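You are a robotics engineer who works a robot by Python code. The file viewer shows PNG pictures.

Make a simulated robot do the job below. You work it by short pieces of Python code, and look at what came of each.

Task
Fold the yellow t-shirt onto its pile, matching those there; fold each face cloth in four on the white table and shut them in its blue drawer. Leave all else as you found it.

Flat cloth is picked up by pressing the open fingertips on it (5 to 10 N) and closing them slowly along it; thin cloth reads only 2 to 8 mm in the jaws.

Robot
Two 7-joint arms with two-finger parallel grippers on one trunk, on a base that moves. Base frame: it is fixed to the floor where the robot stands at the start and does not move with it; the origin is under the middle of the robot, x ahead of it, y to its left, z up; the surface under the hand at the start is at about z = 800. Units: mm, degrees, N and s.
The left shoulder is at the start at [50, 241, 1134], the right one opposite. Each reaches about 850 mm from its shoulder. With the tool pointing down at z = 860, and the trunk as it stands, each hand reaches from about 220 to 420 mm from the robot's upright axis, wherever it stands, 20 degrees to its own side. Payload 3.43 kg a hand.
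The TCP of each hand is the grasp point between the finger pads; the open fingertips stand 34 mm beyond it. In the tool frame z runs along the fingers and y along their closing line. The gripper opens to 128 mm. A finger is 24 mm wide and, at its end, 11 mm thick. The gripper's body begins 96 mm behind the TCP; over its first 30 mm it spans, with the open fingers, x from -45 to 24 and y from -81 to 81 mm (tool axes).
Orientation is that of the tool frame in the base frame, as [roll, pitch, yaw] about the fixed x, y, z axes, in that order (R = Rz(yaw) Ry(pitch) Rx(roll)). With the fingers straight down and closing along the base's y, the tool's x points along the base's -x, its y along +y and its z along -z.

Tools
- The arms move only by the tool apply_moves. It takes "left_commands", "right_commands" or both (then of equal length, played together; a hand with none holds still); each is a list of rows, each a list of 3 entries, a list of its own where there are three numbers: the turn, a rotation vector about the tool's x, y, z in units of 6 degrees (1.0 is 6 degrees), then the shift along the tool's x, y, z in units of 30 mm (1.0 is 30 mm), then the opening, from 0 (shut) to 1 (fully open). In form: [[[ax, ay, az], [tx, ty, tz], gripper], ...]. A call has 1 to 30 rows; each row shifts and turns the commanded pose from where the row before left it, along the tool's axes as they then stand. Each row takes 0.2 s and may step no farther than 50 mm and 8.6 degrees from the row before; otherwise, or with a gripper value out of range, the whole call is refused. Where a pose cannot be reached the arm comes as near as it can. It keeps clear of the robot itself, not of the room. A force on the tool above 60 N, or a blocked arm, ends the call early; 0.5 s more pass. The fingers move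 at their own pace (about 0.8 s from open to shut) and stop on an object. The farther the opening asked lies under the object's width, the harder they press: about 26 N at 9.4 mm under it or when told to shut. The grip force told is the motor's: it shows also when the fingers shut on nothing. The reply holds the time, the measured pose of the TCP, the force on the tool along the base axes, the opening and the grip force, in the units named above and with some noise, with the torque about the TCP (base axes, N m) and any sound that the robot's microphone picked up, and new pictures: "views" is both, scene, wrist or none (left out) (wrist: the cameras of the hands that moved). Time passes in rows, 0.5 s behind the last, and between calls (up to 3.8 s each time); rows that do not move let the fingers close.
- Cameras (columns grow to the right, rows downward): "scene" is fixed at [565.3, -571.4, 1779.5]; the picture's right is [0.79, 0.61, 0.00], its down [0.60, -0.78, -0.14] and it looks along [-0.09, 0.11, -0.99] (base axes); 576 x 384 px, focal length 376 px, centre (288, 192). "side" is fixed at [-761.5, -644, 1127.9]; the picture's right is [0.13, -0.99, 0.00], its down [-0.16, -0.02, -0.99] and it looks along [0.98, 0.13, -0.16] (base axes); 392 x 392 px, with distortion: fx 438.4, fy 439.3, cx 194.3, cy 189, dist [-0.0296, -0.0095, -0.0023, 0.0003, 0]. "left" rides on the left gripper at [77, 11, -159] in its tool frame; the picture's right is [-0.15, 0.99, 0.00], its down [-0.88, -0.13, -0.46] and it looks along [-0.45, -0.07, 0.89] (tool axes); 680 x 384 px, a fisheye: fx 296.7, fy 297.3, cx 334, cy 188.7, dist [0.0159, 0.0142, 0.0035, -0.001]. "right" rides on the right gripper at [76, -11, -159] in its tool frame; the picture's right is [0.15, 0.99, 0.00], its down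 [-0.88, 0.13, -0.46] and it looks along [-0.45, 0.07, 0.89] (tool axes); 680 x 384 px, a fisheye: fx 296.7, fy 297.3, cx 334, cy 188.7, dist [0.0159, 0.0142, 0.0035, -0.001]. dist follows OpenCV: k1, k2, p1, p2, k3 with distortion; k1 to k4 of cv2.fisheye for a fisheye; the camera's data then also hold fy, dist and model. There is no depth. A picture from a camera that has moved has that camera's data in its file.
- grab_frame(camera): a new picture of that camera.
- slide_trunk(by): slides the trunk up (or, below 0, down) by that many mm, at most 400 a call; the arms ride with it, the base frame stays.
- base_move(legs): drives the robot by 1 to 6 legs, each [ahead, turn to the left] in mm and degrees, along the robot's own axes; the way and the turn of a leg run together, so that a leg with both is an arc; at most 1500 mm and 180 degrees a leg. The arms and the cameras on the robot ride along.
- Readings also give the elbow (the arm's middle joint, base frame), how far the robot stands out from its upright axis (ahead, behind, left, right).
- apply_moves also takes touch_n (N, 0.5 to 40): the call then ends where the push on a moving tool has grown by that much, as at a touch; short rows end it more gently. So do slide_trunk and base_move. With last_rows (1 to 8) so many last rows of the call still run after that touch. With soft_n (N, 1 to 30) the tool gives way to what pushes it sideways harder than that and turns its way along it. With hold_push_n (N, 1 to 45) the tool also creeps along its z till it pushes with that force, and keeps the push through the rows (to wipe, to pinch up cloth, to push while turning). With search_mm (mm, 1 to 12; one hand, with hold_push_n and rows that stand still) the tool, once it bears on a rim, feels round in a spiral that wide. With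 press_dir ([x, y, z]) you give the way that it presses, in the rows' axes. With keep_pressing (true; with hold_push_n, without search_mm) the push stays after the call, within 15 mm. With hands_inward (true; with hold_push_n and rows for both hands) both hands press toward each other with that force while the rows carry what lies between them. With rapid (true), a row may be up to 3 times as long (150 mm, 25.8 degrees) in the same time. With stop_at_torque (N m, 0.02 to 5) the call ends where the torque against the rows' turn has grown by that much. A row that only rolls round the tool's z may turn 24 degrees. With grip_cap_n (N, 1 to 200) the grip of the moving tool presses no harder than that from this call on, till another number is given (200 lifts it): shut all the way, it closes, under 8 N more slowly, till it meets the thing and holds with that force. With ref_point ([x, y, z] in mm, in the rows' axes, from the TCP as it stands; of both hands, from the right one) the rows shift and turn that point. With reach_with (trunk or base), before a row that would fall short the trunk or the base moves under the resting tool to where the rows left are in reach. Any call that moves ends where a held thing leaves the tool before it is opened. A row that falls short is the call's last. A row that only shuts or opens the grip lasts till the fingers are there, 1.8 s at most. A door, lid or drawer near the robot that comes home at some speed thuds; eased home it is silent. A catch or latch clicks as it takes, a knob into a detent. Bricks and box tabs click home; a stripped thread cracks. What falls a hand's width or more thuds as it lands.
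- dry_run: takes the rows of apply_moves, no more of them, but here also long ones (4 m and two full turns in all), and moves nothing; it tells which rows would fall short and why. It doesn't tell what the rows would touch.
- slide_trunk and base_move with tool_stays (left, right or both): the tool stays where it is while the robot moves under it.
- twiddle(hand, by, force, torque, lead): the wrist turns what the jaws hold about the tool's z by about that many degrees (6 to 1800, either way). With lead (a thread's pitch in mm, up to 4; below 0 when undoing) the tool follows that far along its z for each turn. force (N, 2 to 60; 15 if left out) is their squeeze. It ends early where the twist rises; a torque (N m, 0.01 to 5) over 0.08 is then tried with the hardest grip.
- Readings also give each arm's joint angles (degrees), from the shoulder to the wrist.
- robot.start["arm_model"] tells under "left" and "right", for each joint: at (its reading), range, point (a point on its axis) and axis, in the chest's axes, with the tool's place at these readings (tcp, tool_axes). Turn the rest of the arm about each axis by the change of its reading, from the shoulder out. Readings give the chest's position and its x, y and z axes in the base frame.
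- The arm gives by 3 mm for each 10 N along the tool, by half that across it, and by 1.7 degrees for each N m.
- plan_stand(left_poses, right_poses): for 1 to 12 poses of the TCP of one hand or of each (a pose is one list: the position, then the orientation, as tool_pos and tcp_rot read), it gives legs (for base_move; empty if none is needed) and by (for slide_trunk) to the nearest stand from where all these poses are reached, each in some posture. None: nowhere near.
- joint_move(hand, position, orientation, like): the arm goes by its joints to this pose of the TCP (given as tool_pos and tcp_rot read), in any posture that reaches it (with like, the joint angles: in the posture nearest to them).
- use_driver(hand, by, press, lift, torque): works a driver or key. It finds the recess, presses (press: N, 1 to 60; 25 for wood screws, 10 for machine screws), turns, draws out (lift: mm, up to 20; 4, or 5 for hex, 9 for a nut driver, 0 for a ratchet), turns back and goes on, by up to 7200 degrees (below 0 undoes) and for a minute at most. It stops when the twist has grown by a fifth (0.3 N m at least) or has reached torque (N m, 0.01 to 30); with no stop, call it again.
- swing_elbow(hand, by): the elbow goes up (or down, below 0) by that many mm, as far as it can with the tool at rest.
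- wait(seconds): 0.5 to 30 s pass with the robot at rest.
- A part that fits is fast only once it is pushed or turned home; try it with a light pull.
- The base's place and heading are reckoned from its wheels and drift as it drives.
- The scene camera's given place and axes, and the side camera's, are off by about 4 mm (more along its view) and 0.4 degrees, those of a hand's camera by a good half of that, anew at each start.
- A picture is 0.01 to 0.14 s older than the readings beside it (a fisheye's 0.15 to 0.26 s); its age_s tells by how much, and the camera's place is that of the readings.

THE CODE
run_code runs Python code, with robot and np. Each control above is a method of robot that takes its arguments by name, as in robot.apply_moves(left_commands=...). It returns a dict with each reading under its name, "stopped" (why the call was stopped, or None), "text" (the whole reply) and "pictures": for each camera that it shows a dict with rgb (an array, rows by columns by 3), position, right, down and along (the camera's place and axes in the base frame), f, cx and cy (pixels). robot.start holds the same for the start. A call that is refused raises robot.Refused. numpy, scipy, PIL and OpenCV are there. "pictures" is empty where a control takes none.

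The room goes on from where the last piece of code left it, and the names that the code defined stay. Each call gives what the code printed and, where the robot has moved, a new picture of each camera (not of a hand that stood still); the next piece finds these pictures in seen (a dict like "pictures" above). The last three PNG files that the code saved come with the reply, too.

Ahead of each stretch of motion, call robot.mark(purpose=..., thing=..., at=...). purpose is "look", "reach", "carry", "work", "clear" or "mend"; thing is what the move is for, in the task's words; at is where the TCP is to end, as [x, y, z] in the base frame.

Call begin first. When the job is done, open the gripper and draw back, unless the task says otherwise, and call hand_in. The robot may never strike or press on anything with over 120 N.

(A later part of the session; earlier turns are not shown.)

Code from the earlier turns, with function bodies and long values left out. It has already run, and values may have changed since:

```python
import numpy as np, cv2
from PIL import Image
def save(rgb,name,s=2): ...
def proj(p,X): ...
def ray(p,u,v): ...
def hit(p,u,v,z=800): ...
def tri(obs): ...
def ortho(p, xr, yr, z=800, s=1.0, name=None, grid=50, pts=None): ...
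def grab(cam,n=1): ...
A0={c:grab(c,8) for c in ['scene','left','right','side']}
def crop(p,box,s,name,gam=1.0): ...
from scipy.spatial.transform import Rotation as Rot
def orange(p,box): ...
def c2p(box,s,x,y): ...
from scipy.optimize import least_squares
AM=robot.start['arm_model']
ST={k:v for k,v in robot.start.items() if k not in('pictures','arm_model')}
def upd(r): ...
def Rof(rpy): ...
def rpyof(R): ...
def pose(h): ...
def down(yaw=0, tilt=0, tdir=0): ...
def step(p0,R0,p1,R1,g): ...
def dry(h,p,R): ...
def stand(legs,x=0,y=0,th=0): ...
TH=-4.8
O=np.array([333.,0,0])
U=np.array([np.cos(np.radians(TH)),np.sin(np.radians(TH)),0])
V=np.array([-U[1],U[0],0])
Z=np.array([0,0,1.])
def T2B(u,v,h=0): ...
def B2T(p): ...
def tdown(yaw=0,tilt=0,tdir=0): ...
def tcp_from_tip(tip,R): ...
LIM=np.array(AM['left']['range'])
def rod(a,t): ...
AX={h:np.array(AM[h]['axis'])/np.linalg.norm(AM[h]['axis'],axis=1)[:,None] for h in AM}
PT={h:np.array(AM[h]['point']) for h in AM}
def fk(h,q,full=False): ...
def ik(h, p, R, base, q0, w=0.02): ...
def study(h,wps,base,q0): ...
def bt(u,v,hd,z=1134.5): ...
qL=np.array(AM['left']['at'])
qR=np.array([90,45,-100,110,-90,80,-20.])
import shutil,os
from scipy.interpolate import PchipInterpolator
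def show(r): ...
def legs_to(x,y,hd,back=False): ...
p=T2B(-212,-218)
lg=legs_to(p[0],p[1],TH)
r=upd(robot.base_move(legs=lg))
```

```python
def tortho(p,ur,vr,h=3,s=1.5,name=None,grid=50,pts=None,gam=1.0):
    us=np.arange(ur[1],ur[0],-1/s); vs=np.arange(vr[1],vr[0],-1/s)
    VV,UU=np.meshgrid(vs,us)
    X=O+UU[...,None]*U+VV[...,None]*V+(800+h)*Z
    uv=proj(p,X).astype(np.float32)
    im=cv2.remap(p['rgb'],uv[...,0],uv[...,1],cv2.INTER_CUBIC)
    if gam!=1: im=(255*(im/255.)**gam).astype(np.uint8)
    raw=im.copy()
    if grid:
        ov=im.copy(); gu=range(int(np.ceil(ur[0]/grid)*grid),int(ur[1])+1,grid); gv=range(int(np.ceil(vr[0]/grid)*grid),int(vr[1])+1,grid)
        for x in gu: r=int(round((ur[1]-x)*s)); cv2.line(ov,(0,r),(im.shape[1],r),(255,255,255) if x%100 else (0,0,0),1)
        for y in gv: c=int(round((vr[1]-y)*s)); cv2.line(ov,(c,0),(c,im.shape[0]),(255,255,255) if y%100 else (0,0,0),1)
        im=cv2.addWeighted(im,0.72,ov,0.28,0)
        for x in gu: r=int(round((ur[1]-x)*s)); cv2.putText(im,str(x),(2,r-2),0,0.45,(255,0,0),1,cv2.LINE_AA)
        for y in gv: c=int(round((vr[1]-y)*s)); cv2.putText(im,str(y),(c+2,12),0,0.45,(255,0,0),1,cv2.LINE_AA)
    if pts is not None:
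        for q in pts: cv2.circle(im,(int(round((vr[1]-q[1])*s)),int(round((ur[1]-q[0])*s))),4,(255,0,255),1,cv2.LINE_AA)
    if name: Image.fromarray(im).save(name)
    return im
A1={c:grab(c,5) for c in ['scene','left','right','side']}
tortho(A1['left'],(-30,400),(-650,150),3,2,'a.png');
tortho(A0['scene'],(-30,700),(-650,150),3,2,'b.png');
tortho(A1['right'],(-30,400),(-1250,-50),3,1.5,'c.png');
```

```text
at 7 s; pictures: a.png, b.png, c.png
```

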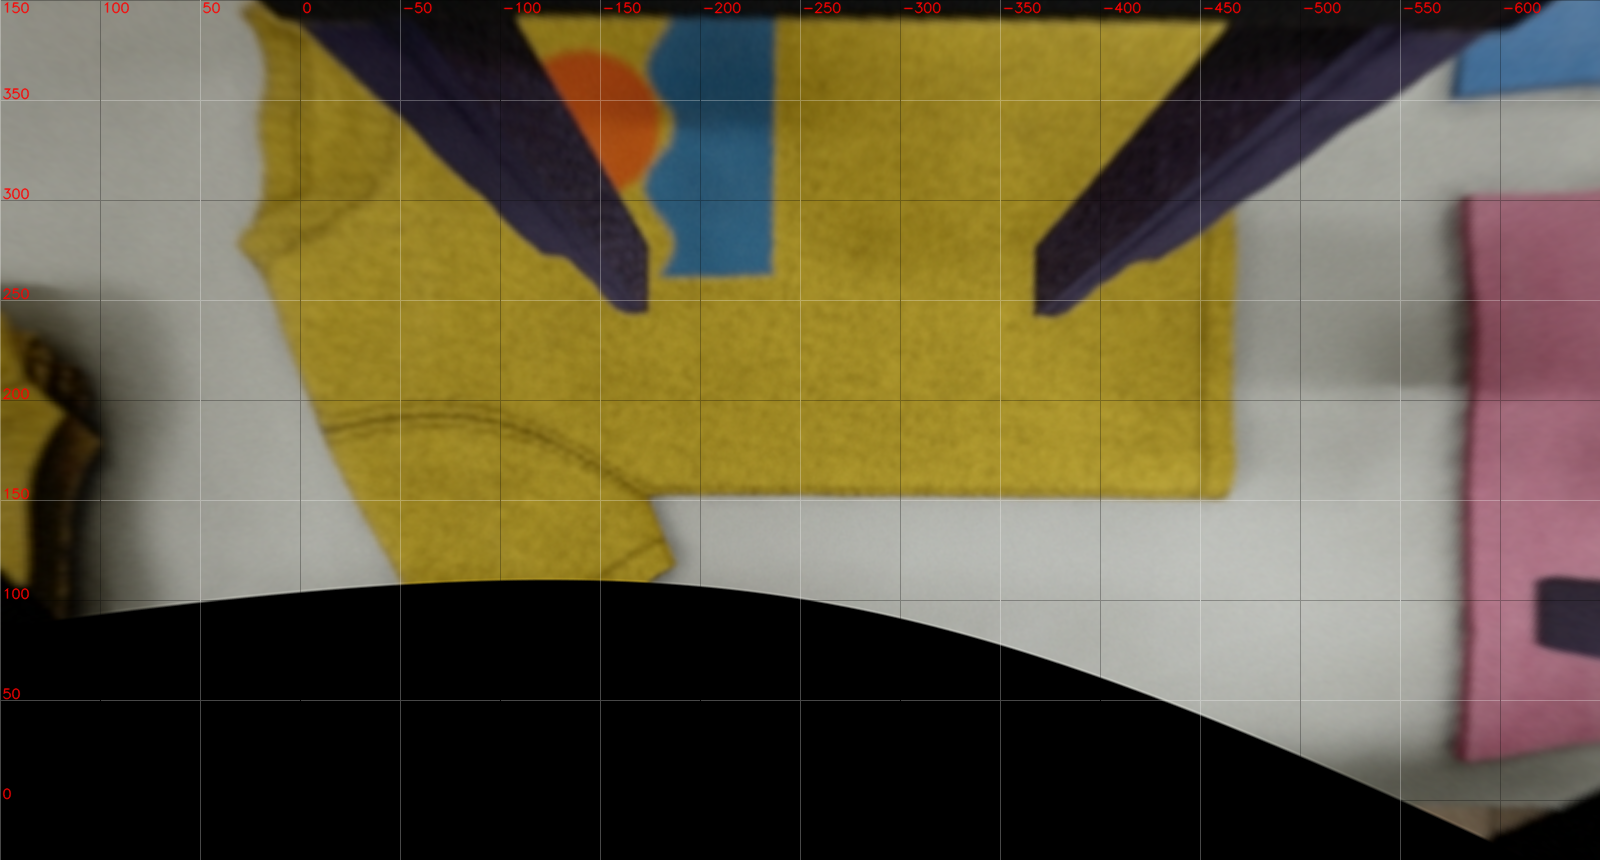

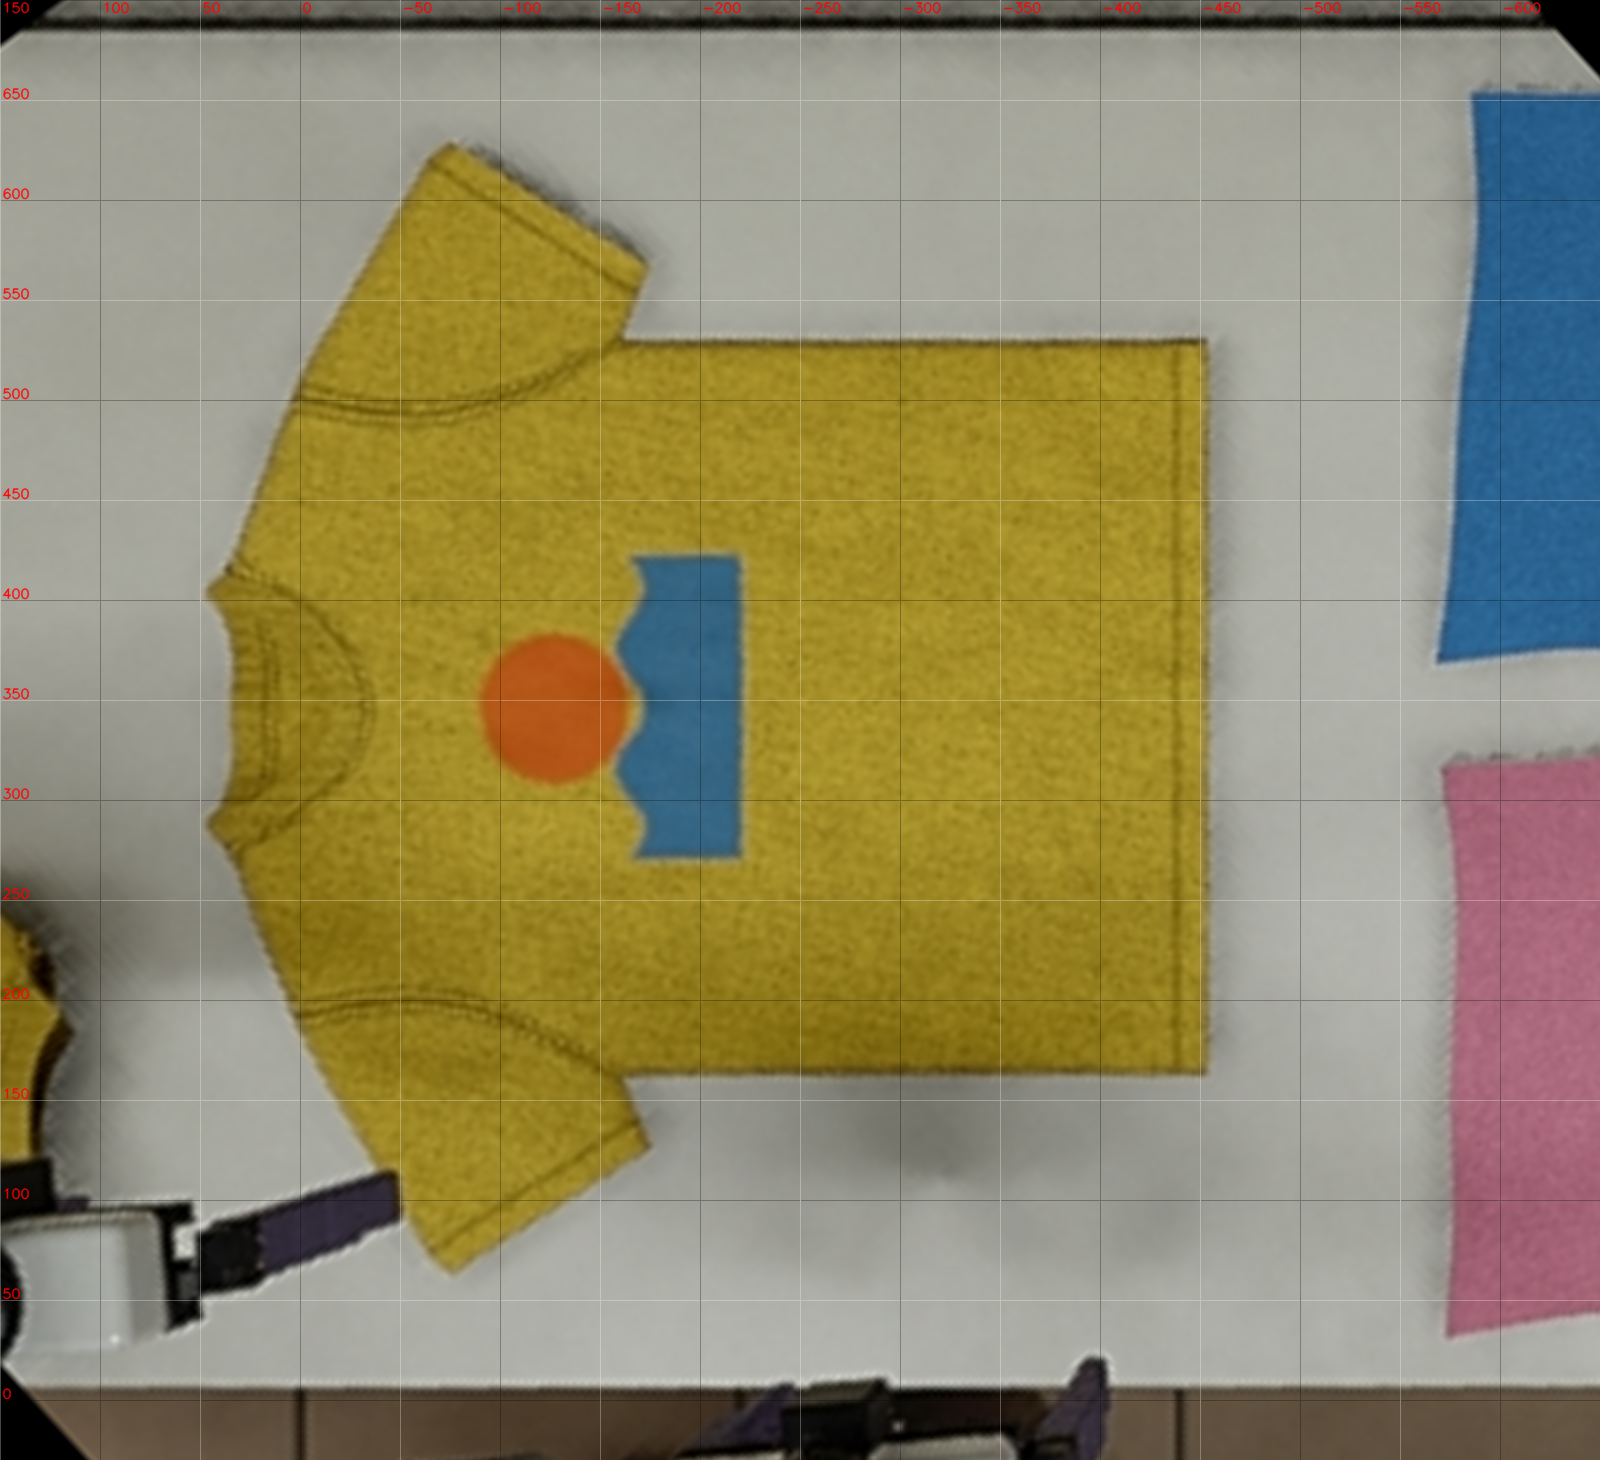

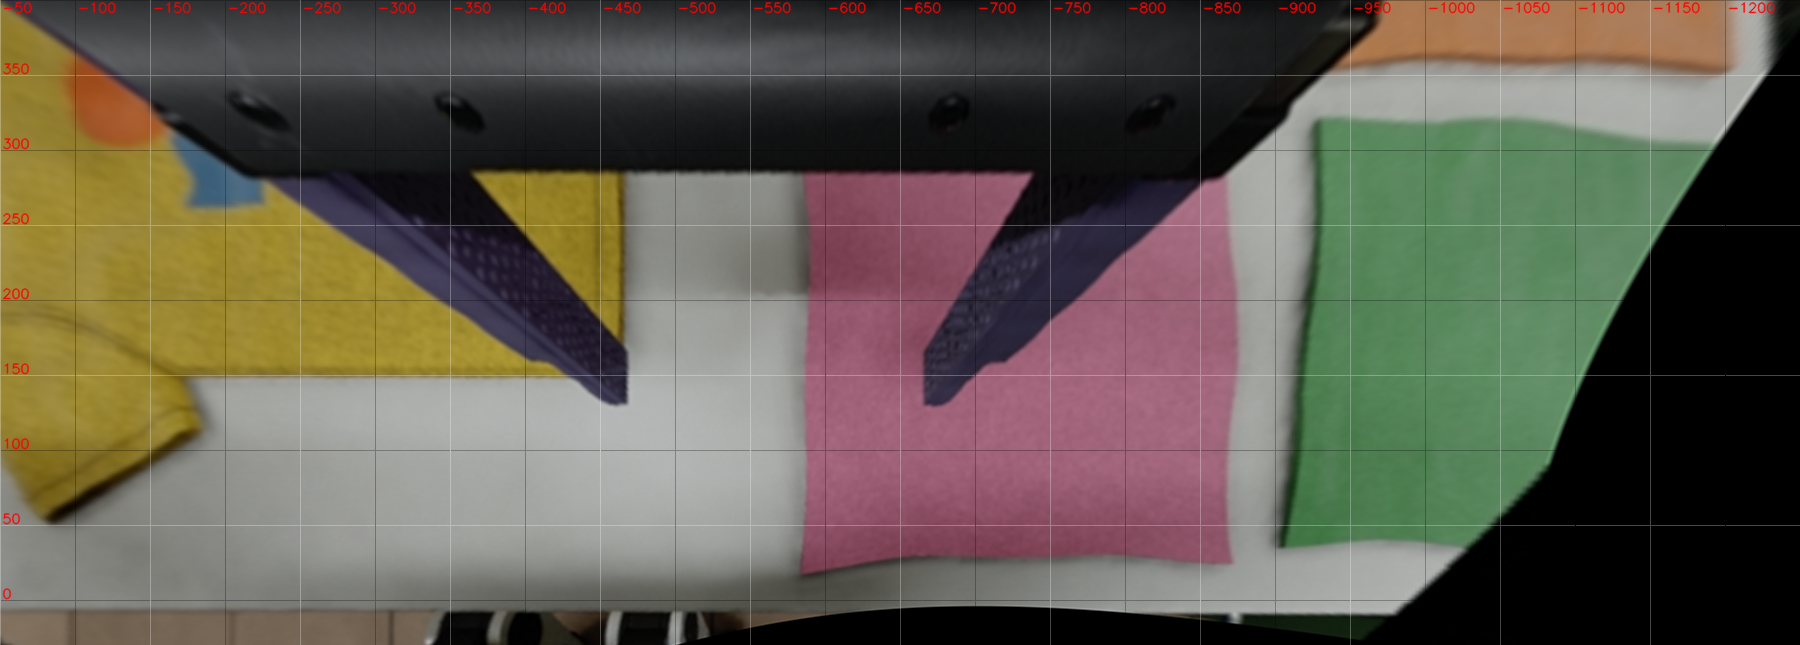

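```python
# table frame: tied to the scene camera; its place in the odometry frame is refitted after drives
Os=np.array([333.,0,0])+6*U; Us=U.copy(); Vs=V.copy()
def setframe(o,th):
    global O,U,V,TH
    TH=th; O=np.array([o[0],o[1],0.]); U=np.array([np.cos(np.radians(th)),np.sin(np.radians(th)),0]); V=np.array([-U[1],U[0],0])
setframe(np.array([333.,0,0])-5*Us-13*Vs,-4.8)
def fixcam(p):
    q=dict(p); M=np.stack([U,V,Z],1)@np.stack([Us,Vs,Z],0)
    q['position']=O+M@(np.asarray(p['position'])-Os)
    for k in('right','down','along'): q[k]=M@np.asarray(p[k])
    return q
def G(cam,n=4):
    p=grab(cam,n); return fixcam(p) if cam in('scene','side') else p
def par2pose(w):
    # w = u,v,h of the fingertips, yaw, lean toward +u, lean toward +v
    t=np.hypot(w[4],w[5]); R=tdown(w[3],t,np.degrees(np.arctan2(w[5],w[4])))
    return tcp_from_tip(T2B(*w[:3]),R),R
def curpar(h):
    p,R=pose(h); tip=B2T(p+34*R[:,2]); z=R[:,2]; t=np.degrees(np.arccos(np.clip(-z[2],-1,1))); d=np.arctan2(z@V,z@U)
    R0=tdown(0,t,np.degrees(d)); D=R0.T@R; yaw=-np.degrees(np.arctan2(D[1,0],D[0,0]))
    return np.r_[tip,yaw,t*np.cos(d),t*np.sin(d)]
GR={'left':1.0,'right':1.0}
def plan(paths,speed=170,rs=30,n=None,start=None,ease=True):
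    # paths: hand -> waypoints (u,v,h,yaw,lu,lv,opening mm); same count for both hands
    W={}
    for h,w in paths.items():
        s=np.r_[curpar(h),GR[h]*128] if start is None else np.array(start[h],float)
        w=np.array(w,float); s[3]+=360*np.round((w[0,3]-s[3])/360); W[h]=np.vstack([s,w])
    seg=np.max([np.maximum(np.linalg.norm(np.diff(w[:,:3],axis=0),axis=1)/speed,np.linalg.norm(np.diff(w[:,3:6],axis=0),axis=1)/rs) for w in W.values()],0)
    seg=np.maximum(seg,0.05); tt=np.r_[0,np.cumsum(seg)]; N=n or max(2,int(np.ceil(tt[-1]/0.2))+(2 if ease else 0))
    while True:
        vel=np.ones(N)
        if ease and N>=5: vel[[0,-1]]=0.35; vel[[1,-2]]=0.75
        ts=np.r_[0,np.cumsum(vel)]/vel.sum()*tt[-1]
        rows={};ok=True;pars={}
        for h,w in W.items():
            q=PchipInterpolator(tt,w)(ts); ps=[par2pose(x) for x in q]; pars[h]=q
            rows[h]=[step(*ps[i],*ps[i+1],np.clip(q[i+1,6]/128,0,1)) for i in range(N)]
            if max(np.linalg.norm(r[0]) for r in rows[h])*6>8.4 or max(np.linalg.norm(r[1]) for r in rows[h])*30>49: ok=False
        if ok: return rows,pars
        N+=1
def cmds(rows): return {h+'_commands':r for h,r in rows.items()}
def go(paths,speed=170,rs=30,n=None,ease=True,check=True,tail=0,**kw):
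    rows,pars=plan(paths,speed,rs,n,ease=ease)
    for h in rows: rows[h]+= [[[0,0,0],[0,0,0],rows[h][-1][2]]]*tail
    N=len(next(iter(rows.values())))
    assert N<=30,N
    if check:
        d=robot.dry_run(**cmds(rows))
        if 'every row is in reach' not in d['text']: print('NOT RUN:',d['text']); return None
    r=upd(robot.apply_moves(**cmds(rows),**kw))
    for h in rows: GR[h]=rows[h][-1][2]
    print('rows',N); show(r); return r
def dryp(paths,**kw):
    rows,pars=plan(paths,**kw); N=len(next(iter(rows.values())))
    if N>30:
        rows={}
        for h,q in pars.items():
            q=q[np.round(np.linspace(0,N,31)).astype(int)]; ps=[par2pose(x) for x in q]; rows[h]=[step(*ps[i],*ps[i+1],GR[h]) for i in range(30)]
    print(N,robot.dry_run(**cmds(rows))['text'])
def mark(p,t,u,v,h): robot.mark(purpose=p,thing=t,at=[float(round(x,1)) for x in T2B(u,v,h+34)])
print(curpar('left'),curpar('right'))
mark('reach','yellow t-shirt',94,-68,50)
r=go({'left':[(94,-68,50,105,0,0,40)]},speed=200,rs=40)
if r:
    p,R=par2pose((182,-437,60,-90,0,0)); q,e=ik('right',p,R,(*ST['robot x, y, heading'],1134.5),np.array([100,55,-100,120,-90,85,-20.])); print(q,e)
    mark('reach','yellow t-shirt',182,-437,60)
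    r=upd(robot.joint_move(hand='right',position=p.tolist(),orientation=rpyof(R).tolist(),like=q.tolist())); show(r)
```

```text
[ 228.45254459 -251.93112372   99.8          -0.3          -0.
   -0.        ] [ 1.16104533e+02 -5.59611241e+02  1.00100000e+02 -3.00000000e-01
  0.00000000e+00  0.00000000e+00]
rows 16
left tip(u,v,h) [ 94.1 -67.8  50. ] rot [180.0, 0.0, -79.8] F [-1.9, -0.6, 1.5] w 39.3 g 0.1 q [ 100.   44. -103.  135.  -90.   80.   16.]
right tip(u,v,h) [ 116.3 -559.4  100.2] rot [180.0, 0.0, 174.9] F [-0.3, -2.4, -0.4] w 128.1 g 0.0 q [ -18.  110.   17.  129.  -76.   77. -137.]
t 11.1 stopped None base [101.8, -206.1, -5.2] chest [99.2, -206.1, 1134.1]
  | left joints allow a turn about the tool's z of: [180.0, -150.0]
[  98.13926639   54.66164407 -100.4668168   119.40404718  -87.76496474
   84.3811083   -26.20323895] 0.0009728878284485529
left tip(u,v,h) [ 93.9 -68.   50. ] rot [179.9, 0.0, -79.8] F [-0.1, 0.4, 0.0] w 39.3 g 0.0 q [ 100.   44. -104.  135.  -89.   80.   15.]
right tip(u,v,h) [ 182.1 -436.8   60.2] rot [179.8, -0.2, 85.3] F [-1.3, -2.3, -0.2] w 128.1 g 0.0 q [ 96.  55. -97. 119. -89.  86. -26.]
t 15.3 stopped None base [101.8, -206.1, -5.2] chest [99.4, -206.2, 1134.2]
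at 15 s; pictures: scene, right, left, side
```

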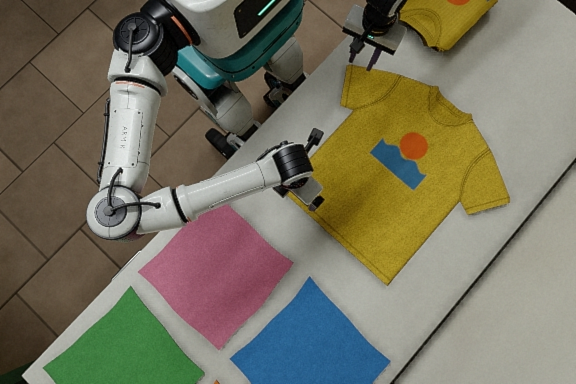

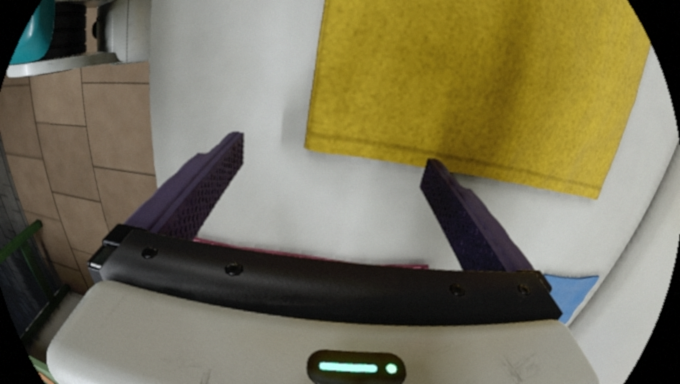

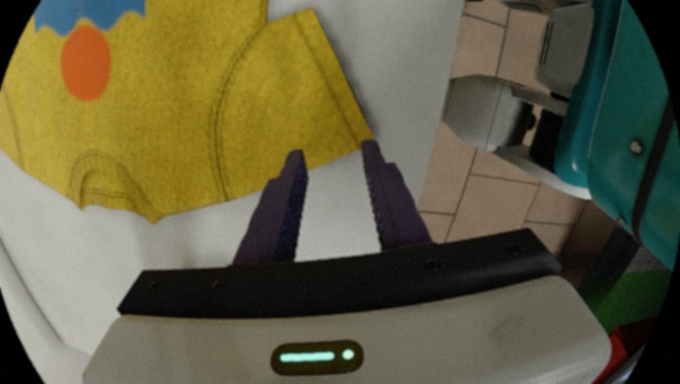

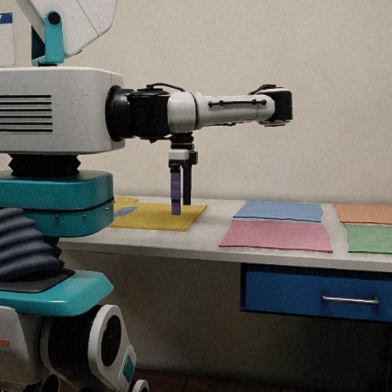

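```python
def foot(u,v,yaw,gap):
    c=np.array([-np.sin(np.radians(yaw)),np.cos(np.radians(yaw))]); w=np.array([c[1],-c[0]])
    return [np.array([u,v])+s*c*(gap/2+a)+b*w for s in(1,-1) for a in(0,11) for b in(-12,12)]
Lp,Rp=G('left'),G('right')
a=tortho(Lp,(20,220),(-180,20),3,4,None,25,foot(94,-68,105,40)); b=tortho(Rp,(100,300),(-530,-330),3,4,None,25,foot(182,-437,-90,40))
Image.fromarray(np.hstack([a,b])).save('a.png')
for hl,tl in((515,50),(515,60)):
  dryp({'left':[(94,-68,0,105,0,0,0),(125,-68,130,100,0,0,0),(150,-65,300,95,15,0,0),(110,-62,440,92,35,0,0),(25,-60,hl,90,tl,0,0)],
      'right':[(182,-437,0,-90,0,0,0),(190,-437,50,-90,0,0,0),(160,-434,215,-90,8,0,0),(110,-431,355,-90,28,0,0),(25,-429,hl-86,-90,tl-8,0,0)]})
```

```text
21 left hand would fall short: row 21 (row 21: the arm would meet the robot's body; short by 9.0 mm and 1.0 degrees; no clear posture reaches the last pose from here; it does with the base 100.0 mm ahead and 0.0 to the left; it does with the tool turned by [-8.0, -10.0, -8.0] degrees about the base axes; with reach_with the robot looks for a place from which the rows are in reach)
right hand would fall short: row 19, 20, 21 (row 19: the arm would meet the robot's body; short by 34.0 mm and 4.0 degrees; another posture of the arm reaches the last pose; with reach_with the robot looks for a place from which the rows are in reach)
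22 left hand would fall short: row 21, 22 (row 21: the arm would meet the robot's body; short by 13.0 mm and 3.0 degrees; no clear posture reaches the last pose from here; it does with the base 100.0 mm ahead and 0.0 to the left; it does with the tool turned by [-6.0, -10.0, -9.0] degrees about the base axes; with reach_with the robot looks for a place from which the rows are in reach)
right hand would fall short: row 19, 20, 21, 22 (row 19: the arm would meet the robot's body; short by 24.0 mm and 5.0 degrees; another posture of the arm reaches the last pose; with reach_with the robot looks for a place from which the rows are in reach)
at 15 s; pictures: scene, side, a.png
```

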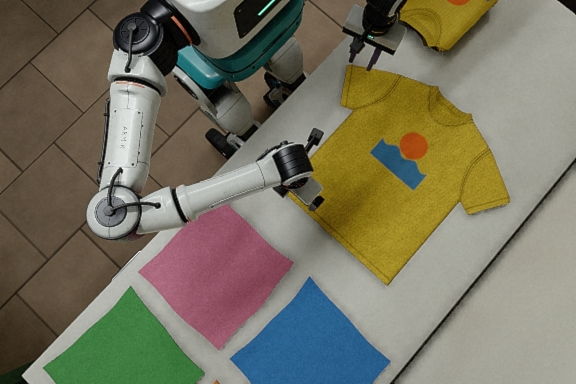

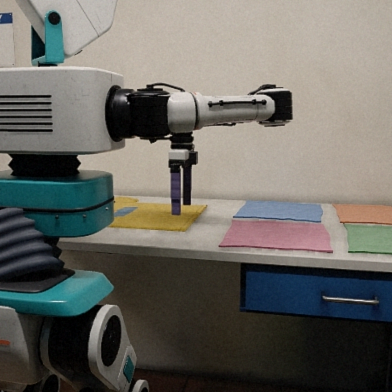

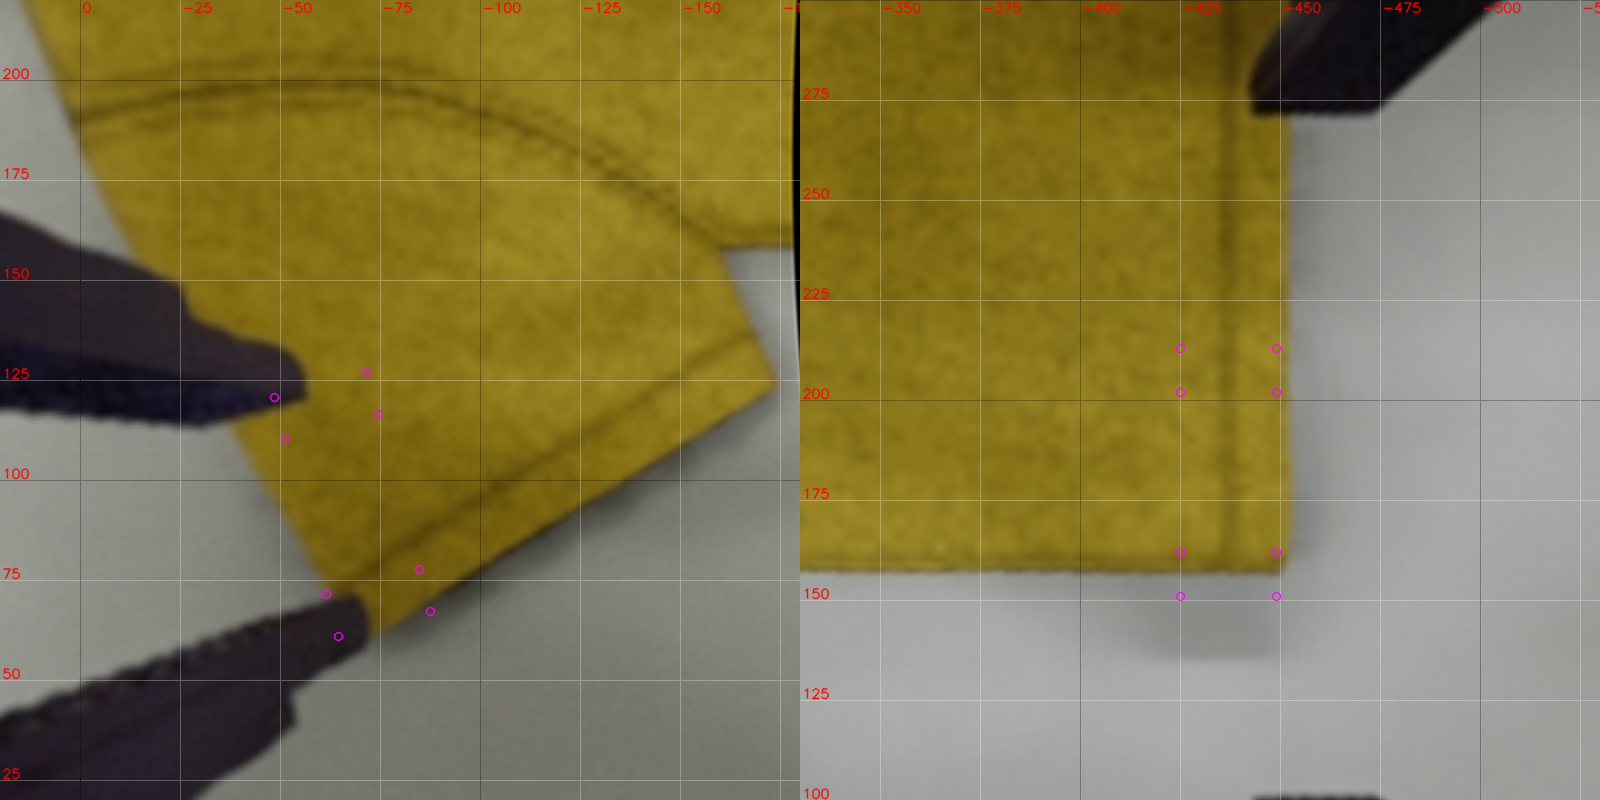

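```python
def drytxt(paths,**kw):
    rows,pars=plan(paths,**kw); N=len(next(iter(rows.values())))
    if N>30:
        rows={}
        for h,q in pars.items():
            q=q[np.round(np.linspace(0,N,31)).astype(int)]; ps=[par2pose(x) for x in q]; rows[h]=[step(*ps[i],*ps[i+1],GR[h]) for i in range(30)]
    t=robot.dry_run(**cmds(rows))['text']
    return ' || '.join(l[:125] for l in t.split('\n'))
def liftpath(ue,hl,tl,li,ri,tr):
    return {'left':[(95,-68,0,105,0,0,0),(125,-68,130,100,0,0,0),(150,-65,300,95,15,-li*.4,0),(110,-62,440,92,tl*.7,-li*.8,0),(ue,-60,hl,90,tl,-li,0)],
      'right':[(182,-437,0,-90,0,0,0),(190,-437,50,-90,0,0,0),(160,-434,215,-90,8,ri*.4,0),(110,-431,355,-90,tr*.7,ri*.8,0),(ue,-429,hl-86,-90,tr,ri,0)]}
for args in [(25,515,50,15,15,40),(25,515,45,25,25,35),(25,515,35,30,30,25),(25,515,55,25,25,50)]:
    print(args,drytxt(liftpath(*args)))
```

```text
(25, 515, 50, 15, 15, 40) every row is in reach
(25, 515, 45, 25, 25, 35) every row is in reach
(25, 515, 35, 30, 30, 25) every row is in reach
(25, 515, 55, 25, 25, 50) every row is in reach
at 15 s; pictures: scene, side
```

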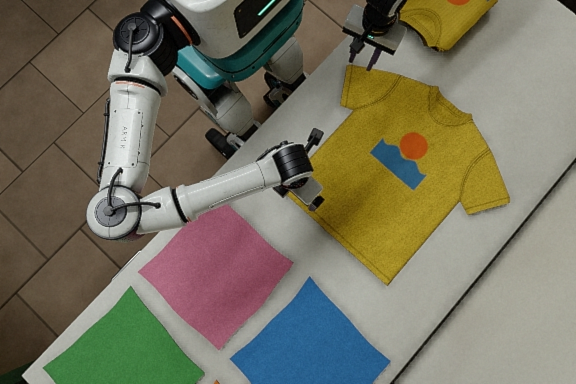

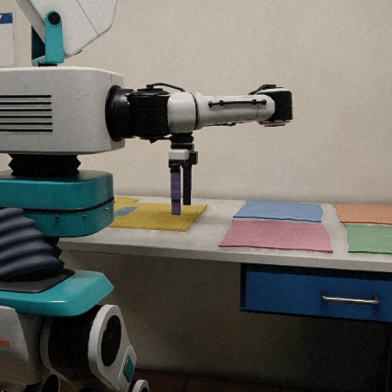

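```python
mark('reach','yellow t-shirt',95,-68,0)
r=go({'left':[(96,-68,8,105,0,0,40)],'right':[(183,-437,8,-90,0,0,40)]},speed=70,n=6)
z3=[0,0,0]
r=upd(robot.apply_moves(left_commands=[[z3,z3,40/128]]*4,right_commands=[[z3,z3,40/128]]*4,hold_push_n=7)); show(r)
```

```text
rows 6
left tip(u,v,h) [ 95.8 -67.6   8.3] rot [179.9, 0.0, -79.8] F [-0.7, 0.6, 0.2] w 39.3 g 0.0 q [  95.   43. -108.  133.  -98.   77.   16.]
right tip(u,v,h) [ 182.9 -437.2    7.3] rot [-179.7, 0.2, 85.3] F [-1.9, -3.2, -0.4] w 40.2 g 0.0 q [  89.   54. -100.  117.  -95.   81.  -26.]
t 17.0 stopped None base [101.8, -206.1, -5.2] chest [99.3, -206.1, 1134.3]
  | left joints allow a turn about the tool's z of: [190.0, -160.0] | right joints allow a turn about the tool's z of: [200.0, -140.0]
left tip(u,v,h) [ 95.9 -67.8   2.4] rot [-179.9, -0.1, -79.8] F [-0.1, 1.1, 8.1] w 39.3 g 0.0 q [  94.   43. -108.  133.  -99.   77.   16.]
right tip(u,v,h) [ 183.2 -437.1    2.4] rot [-179.9, 0.2, 85.3] F [-2.2, -3.9, 7.3] w 39.9 g 0.1 q [  89.   54. -101.  117.  -96.   80.  -26.]
t 17.9 stopped None base [101.7, -206.1, -5.2] chest [98.4, -206.0, 1134.6]
  | left joints allow a turn about the tool's z of: [190.0, -160.0] | right joints allow a turn about the tool's z of: [200.0, -140.0]
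at 18 s; pictures: scene, right, left, side
```

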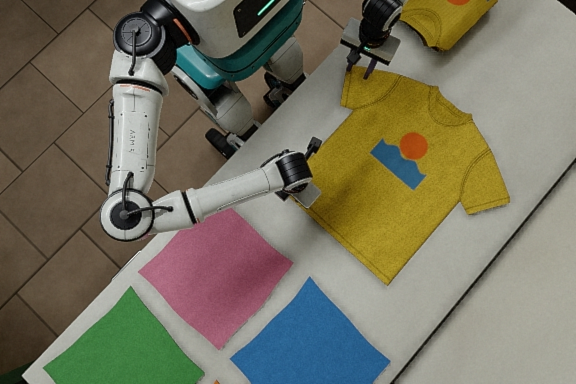

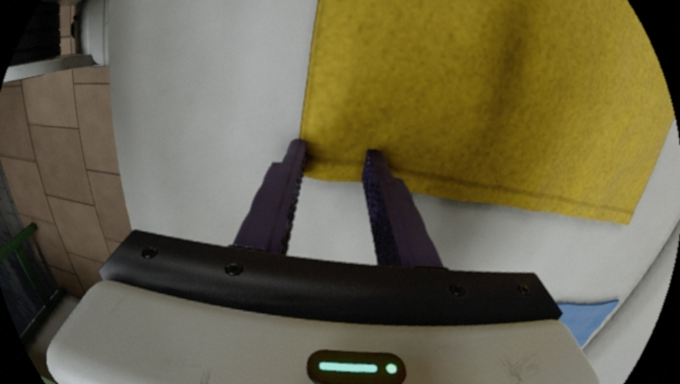

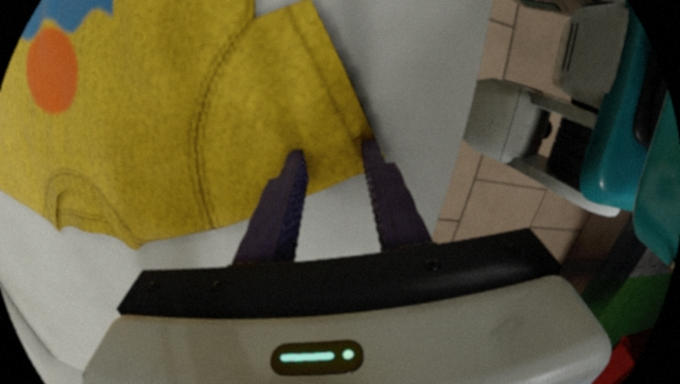

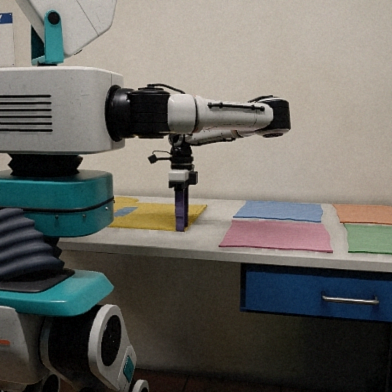

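```python
def closing(g0,st=4.5,pre=0,post=2):
    gs=[g0]*pre+list(np.arange(g0-st,9,-st))+[0]*post
    return [[z3,z3,float(g/128)] for g in gs]
mark('work','yellow t-shirt',95,-68,0)
r=upd(robot.apply_moves(left_commands=closing(40),right_commands=closing(40),hold_push_n=7)); show(r); GR.update(left=0,right=0)
def fingers(name='f.png',hs=('left','right'),box=(220,70,450,260),s=3.5):
    Image.fromarray(np.hstack([crop(G(h,3),box,s,None,0.8) for h in hs])).save(name)
fingers()
```

```text
left tip(u,v,h) [ 96.2 -68.3   2.5] rot [-179.8, -0.3, -79.7] F [-0.6, 1.3, 6.0] w 4.2 g 25.8 q [  94.   43. -108.  133.  -99.   77.   16.]
right tip(u,v,h) [ 183.8 -436.8    2.4] rot [179.9, 0.2, 85.0] F [-1.2, -2.7, 7.2] w 4.5 g 5.5 q [  88.   54. -100.  117.  -96.   80.  -26.]
t 26.9 stopped None base [101.8, -206.1, -5.2] chest [98.6, -205.9, 1134.3]
  | left joints allow a turn about the tool's z of: [190.0, -160.0] | right joints allow a turn about the tool's z of: [200.0, -140.0]
at 27 s; pictures: scene, right, left, side, f.png
```

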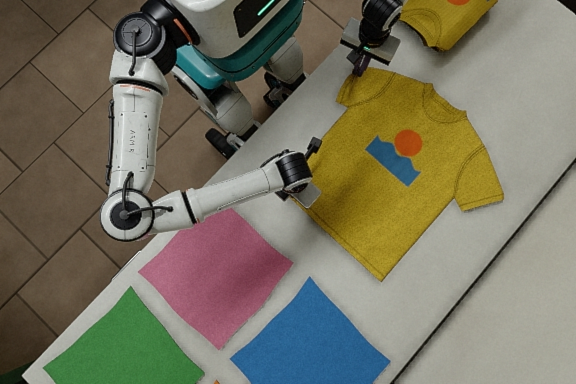

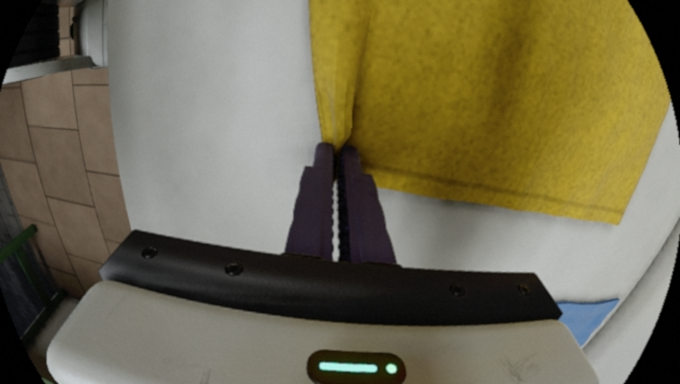

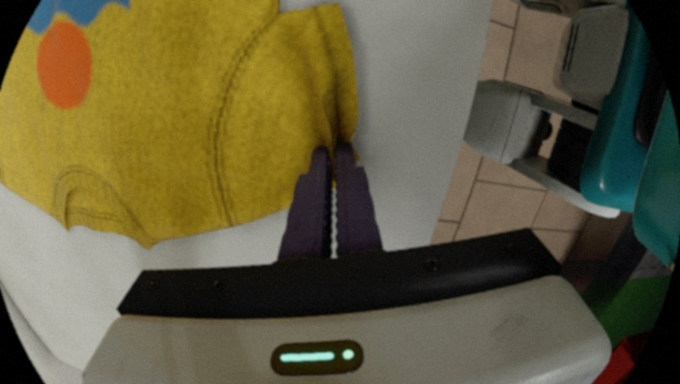

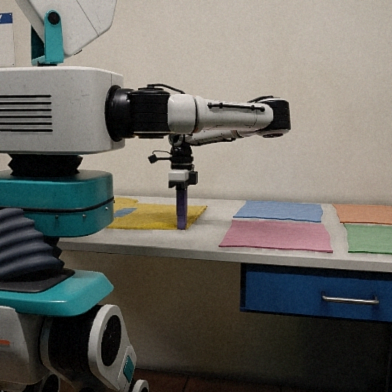

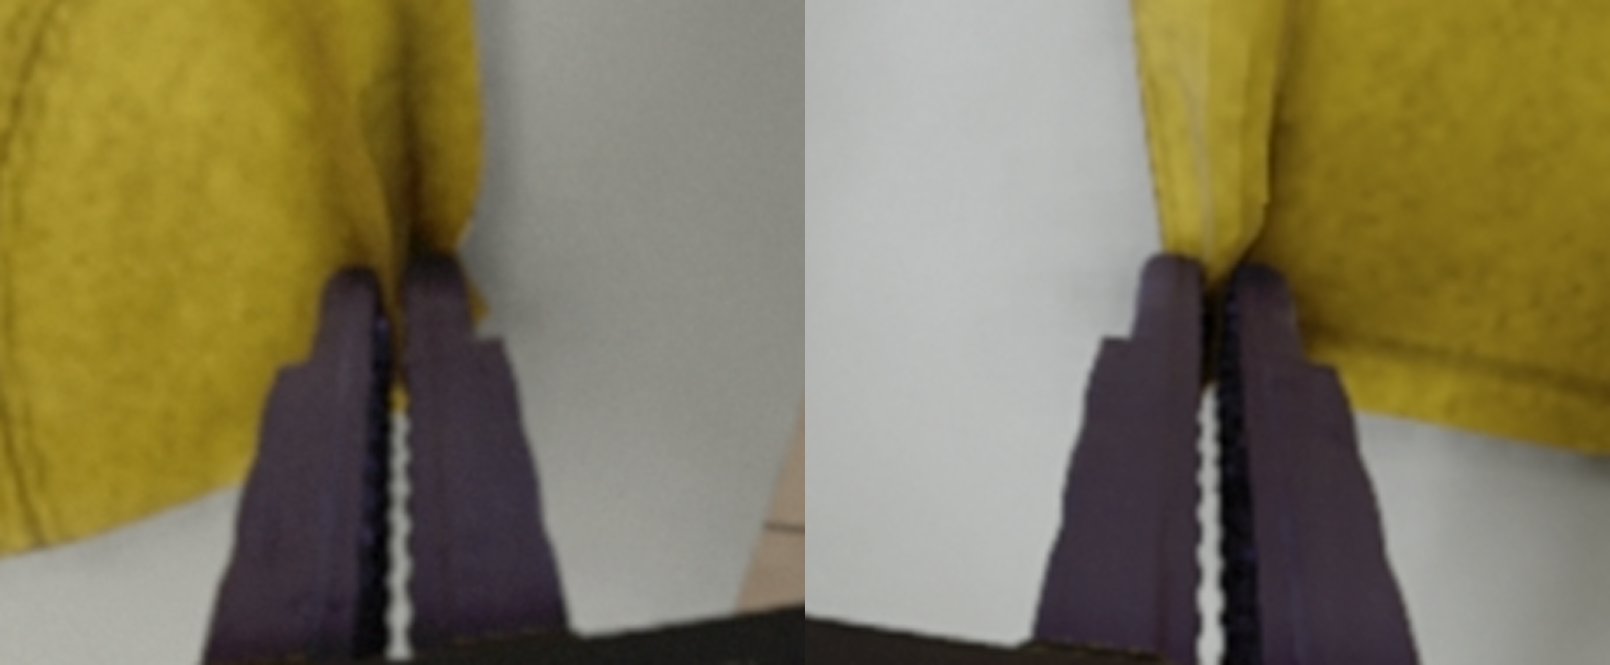

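```python
mark('work','yellow t-shirt',150,-68,300)
r=go({'left':[(100,-68,30,105,0,0,0),(130,-69,140,100,0,-2,0),(150,-68,300,95,15,-8,0)],
      'right':[(184,-437,15,-90,0,0,0),(185,-436,70,-90,0,2,0),(158,-432,220,-90,8,8,0)]},speed=130)
```

```text
rows 14
left tip(u,v,h) [150.7 -68.3 297.8] rot [-165.7, -8.9, -90.8] F [-0.8, 0.7, -1.1] w 3.9 g 26.2 q [124.  48. -80. 121. -64.  96.  -6.]
right tip(u,v,h) [ 158.3 -432.5  217.4] rot [172.1, -8.0, 86.0] F [-1.8, -1.4, -0.6] w 4.5 g 5.2 q [110.  63. -82. 124. -70.  95. -26.]
t 30.6 stopped None base [101.8, -206.1, -5.2] chest [99.2, -206.1, 1133.7]
  | left joints allow a turn about the tool's z of: [170.0, -200.0] | right joints allow a turn about the tool's z of: [200.0, -150.0]
at 31 s; pictures: scene, right, left, side
```

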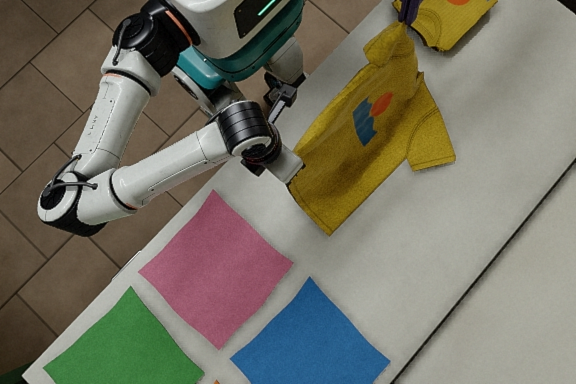

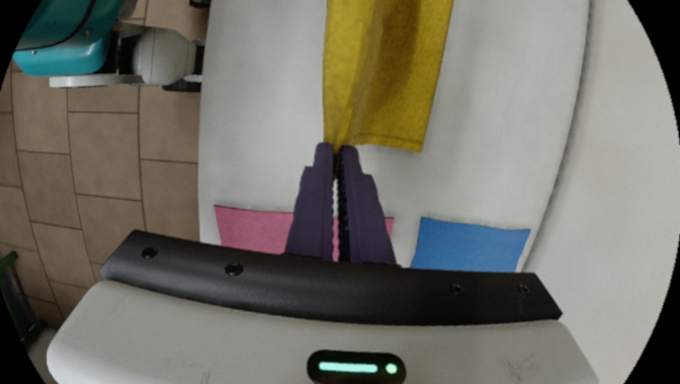

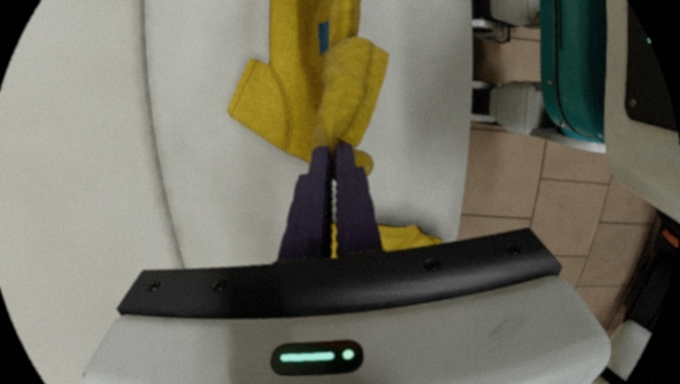

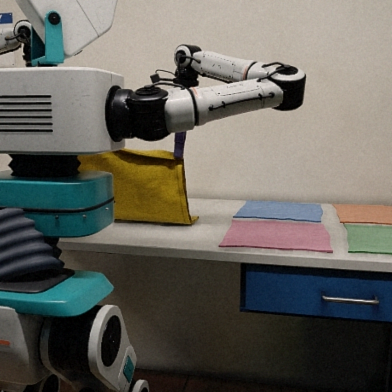

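```python
S=G('scene',5); SD=G('side',5); Lp=G('left'); Rp=G('right')
a=crop(S,(250,0,520,260),4,None,0.8); Image.fromarray(a).save('a.png')
crop(SD,(60,110,240,250),6,'b.png',0.7)
fingers('c.png',box=(200,0,480,220),s=3)
```

```text
at 31 s; pictures: a.png, b.png, c.png
```

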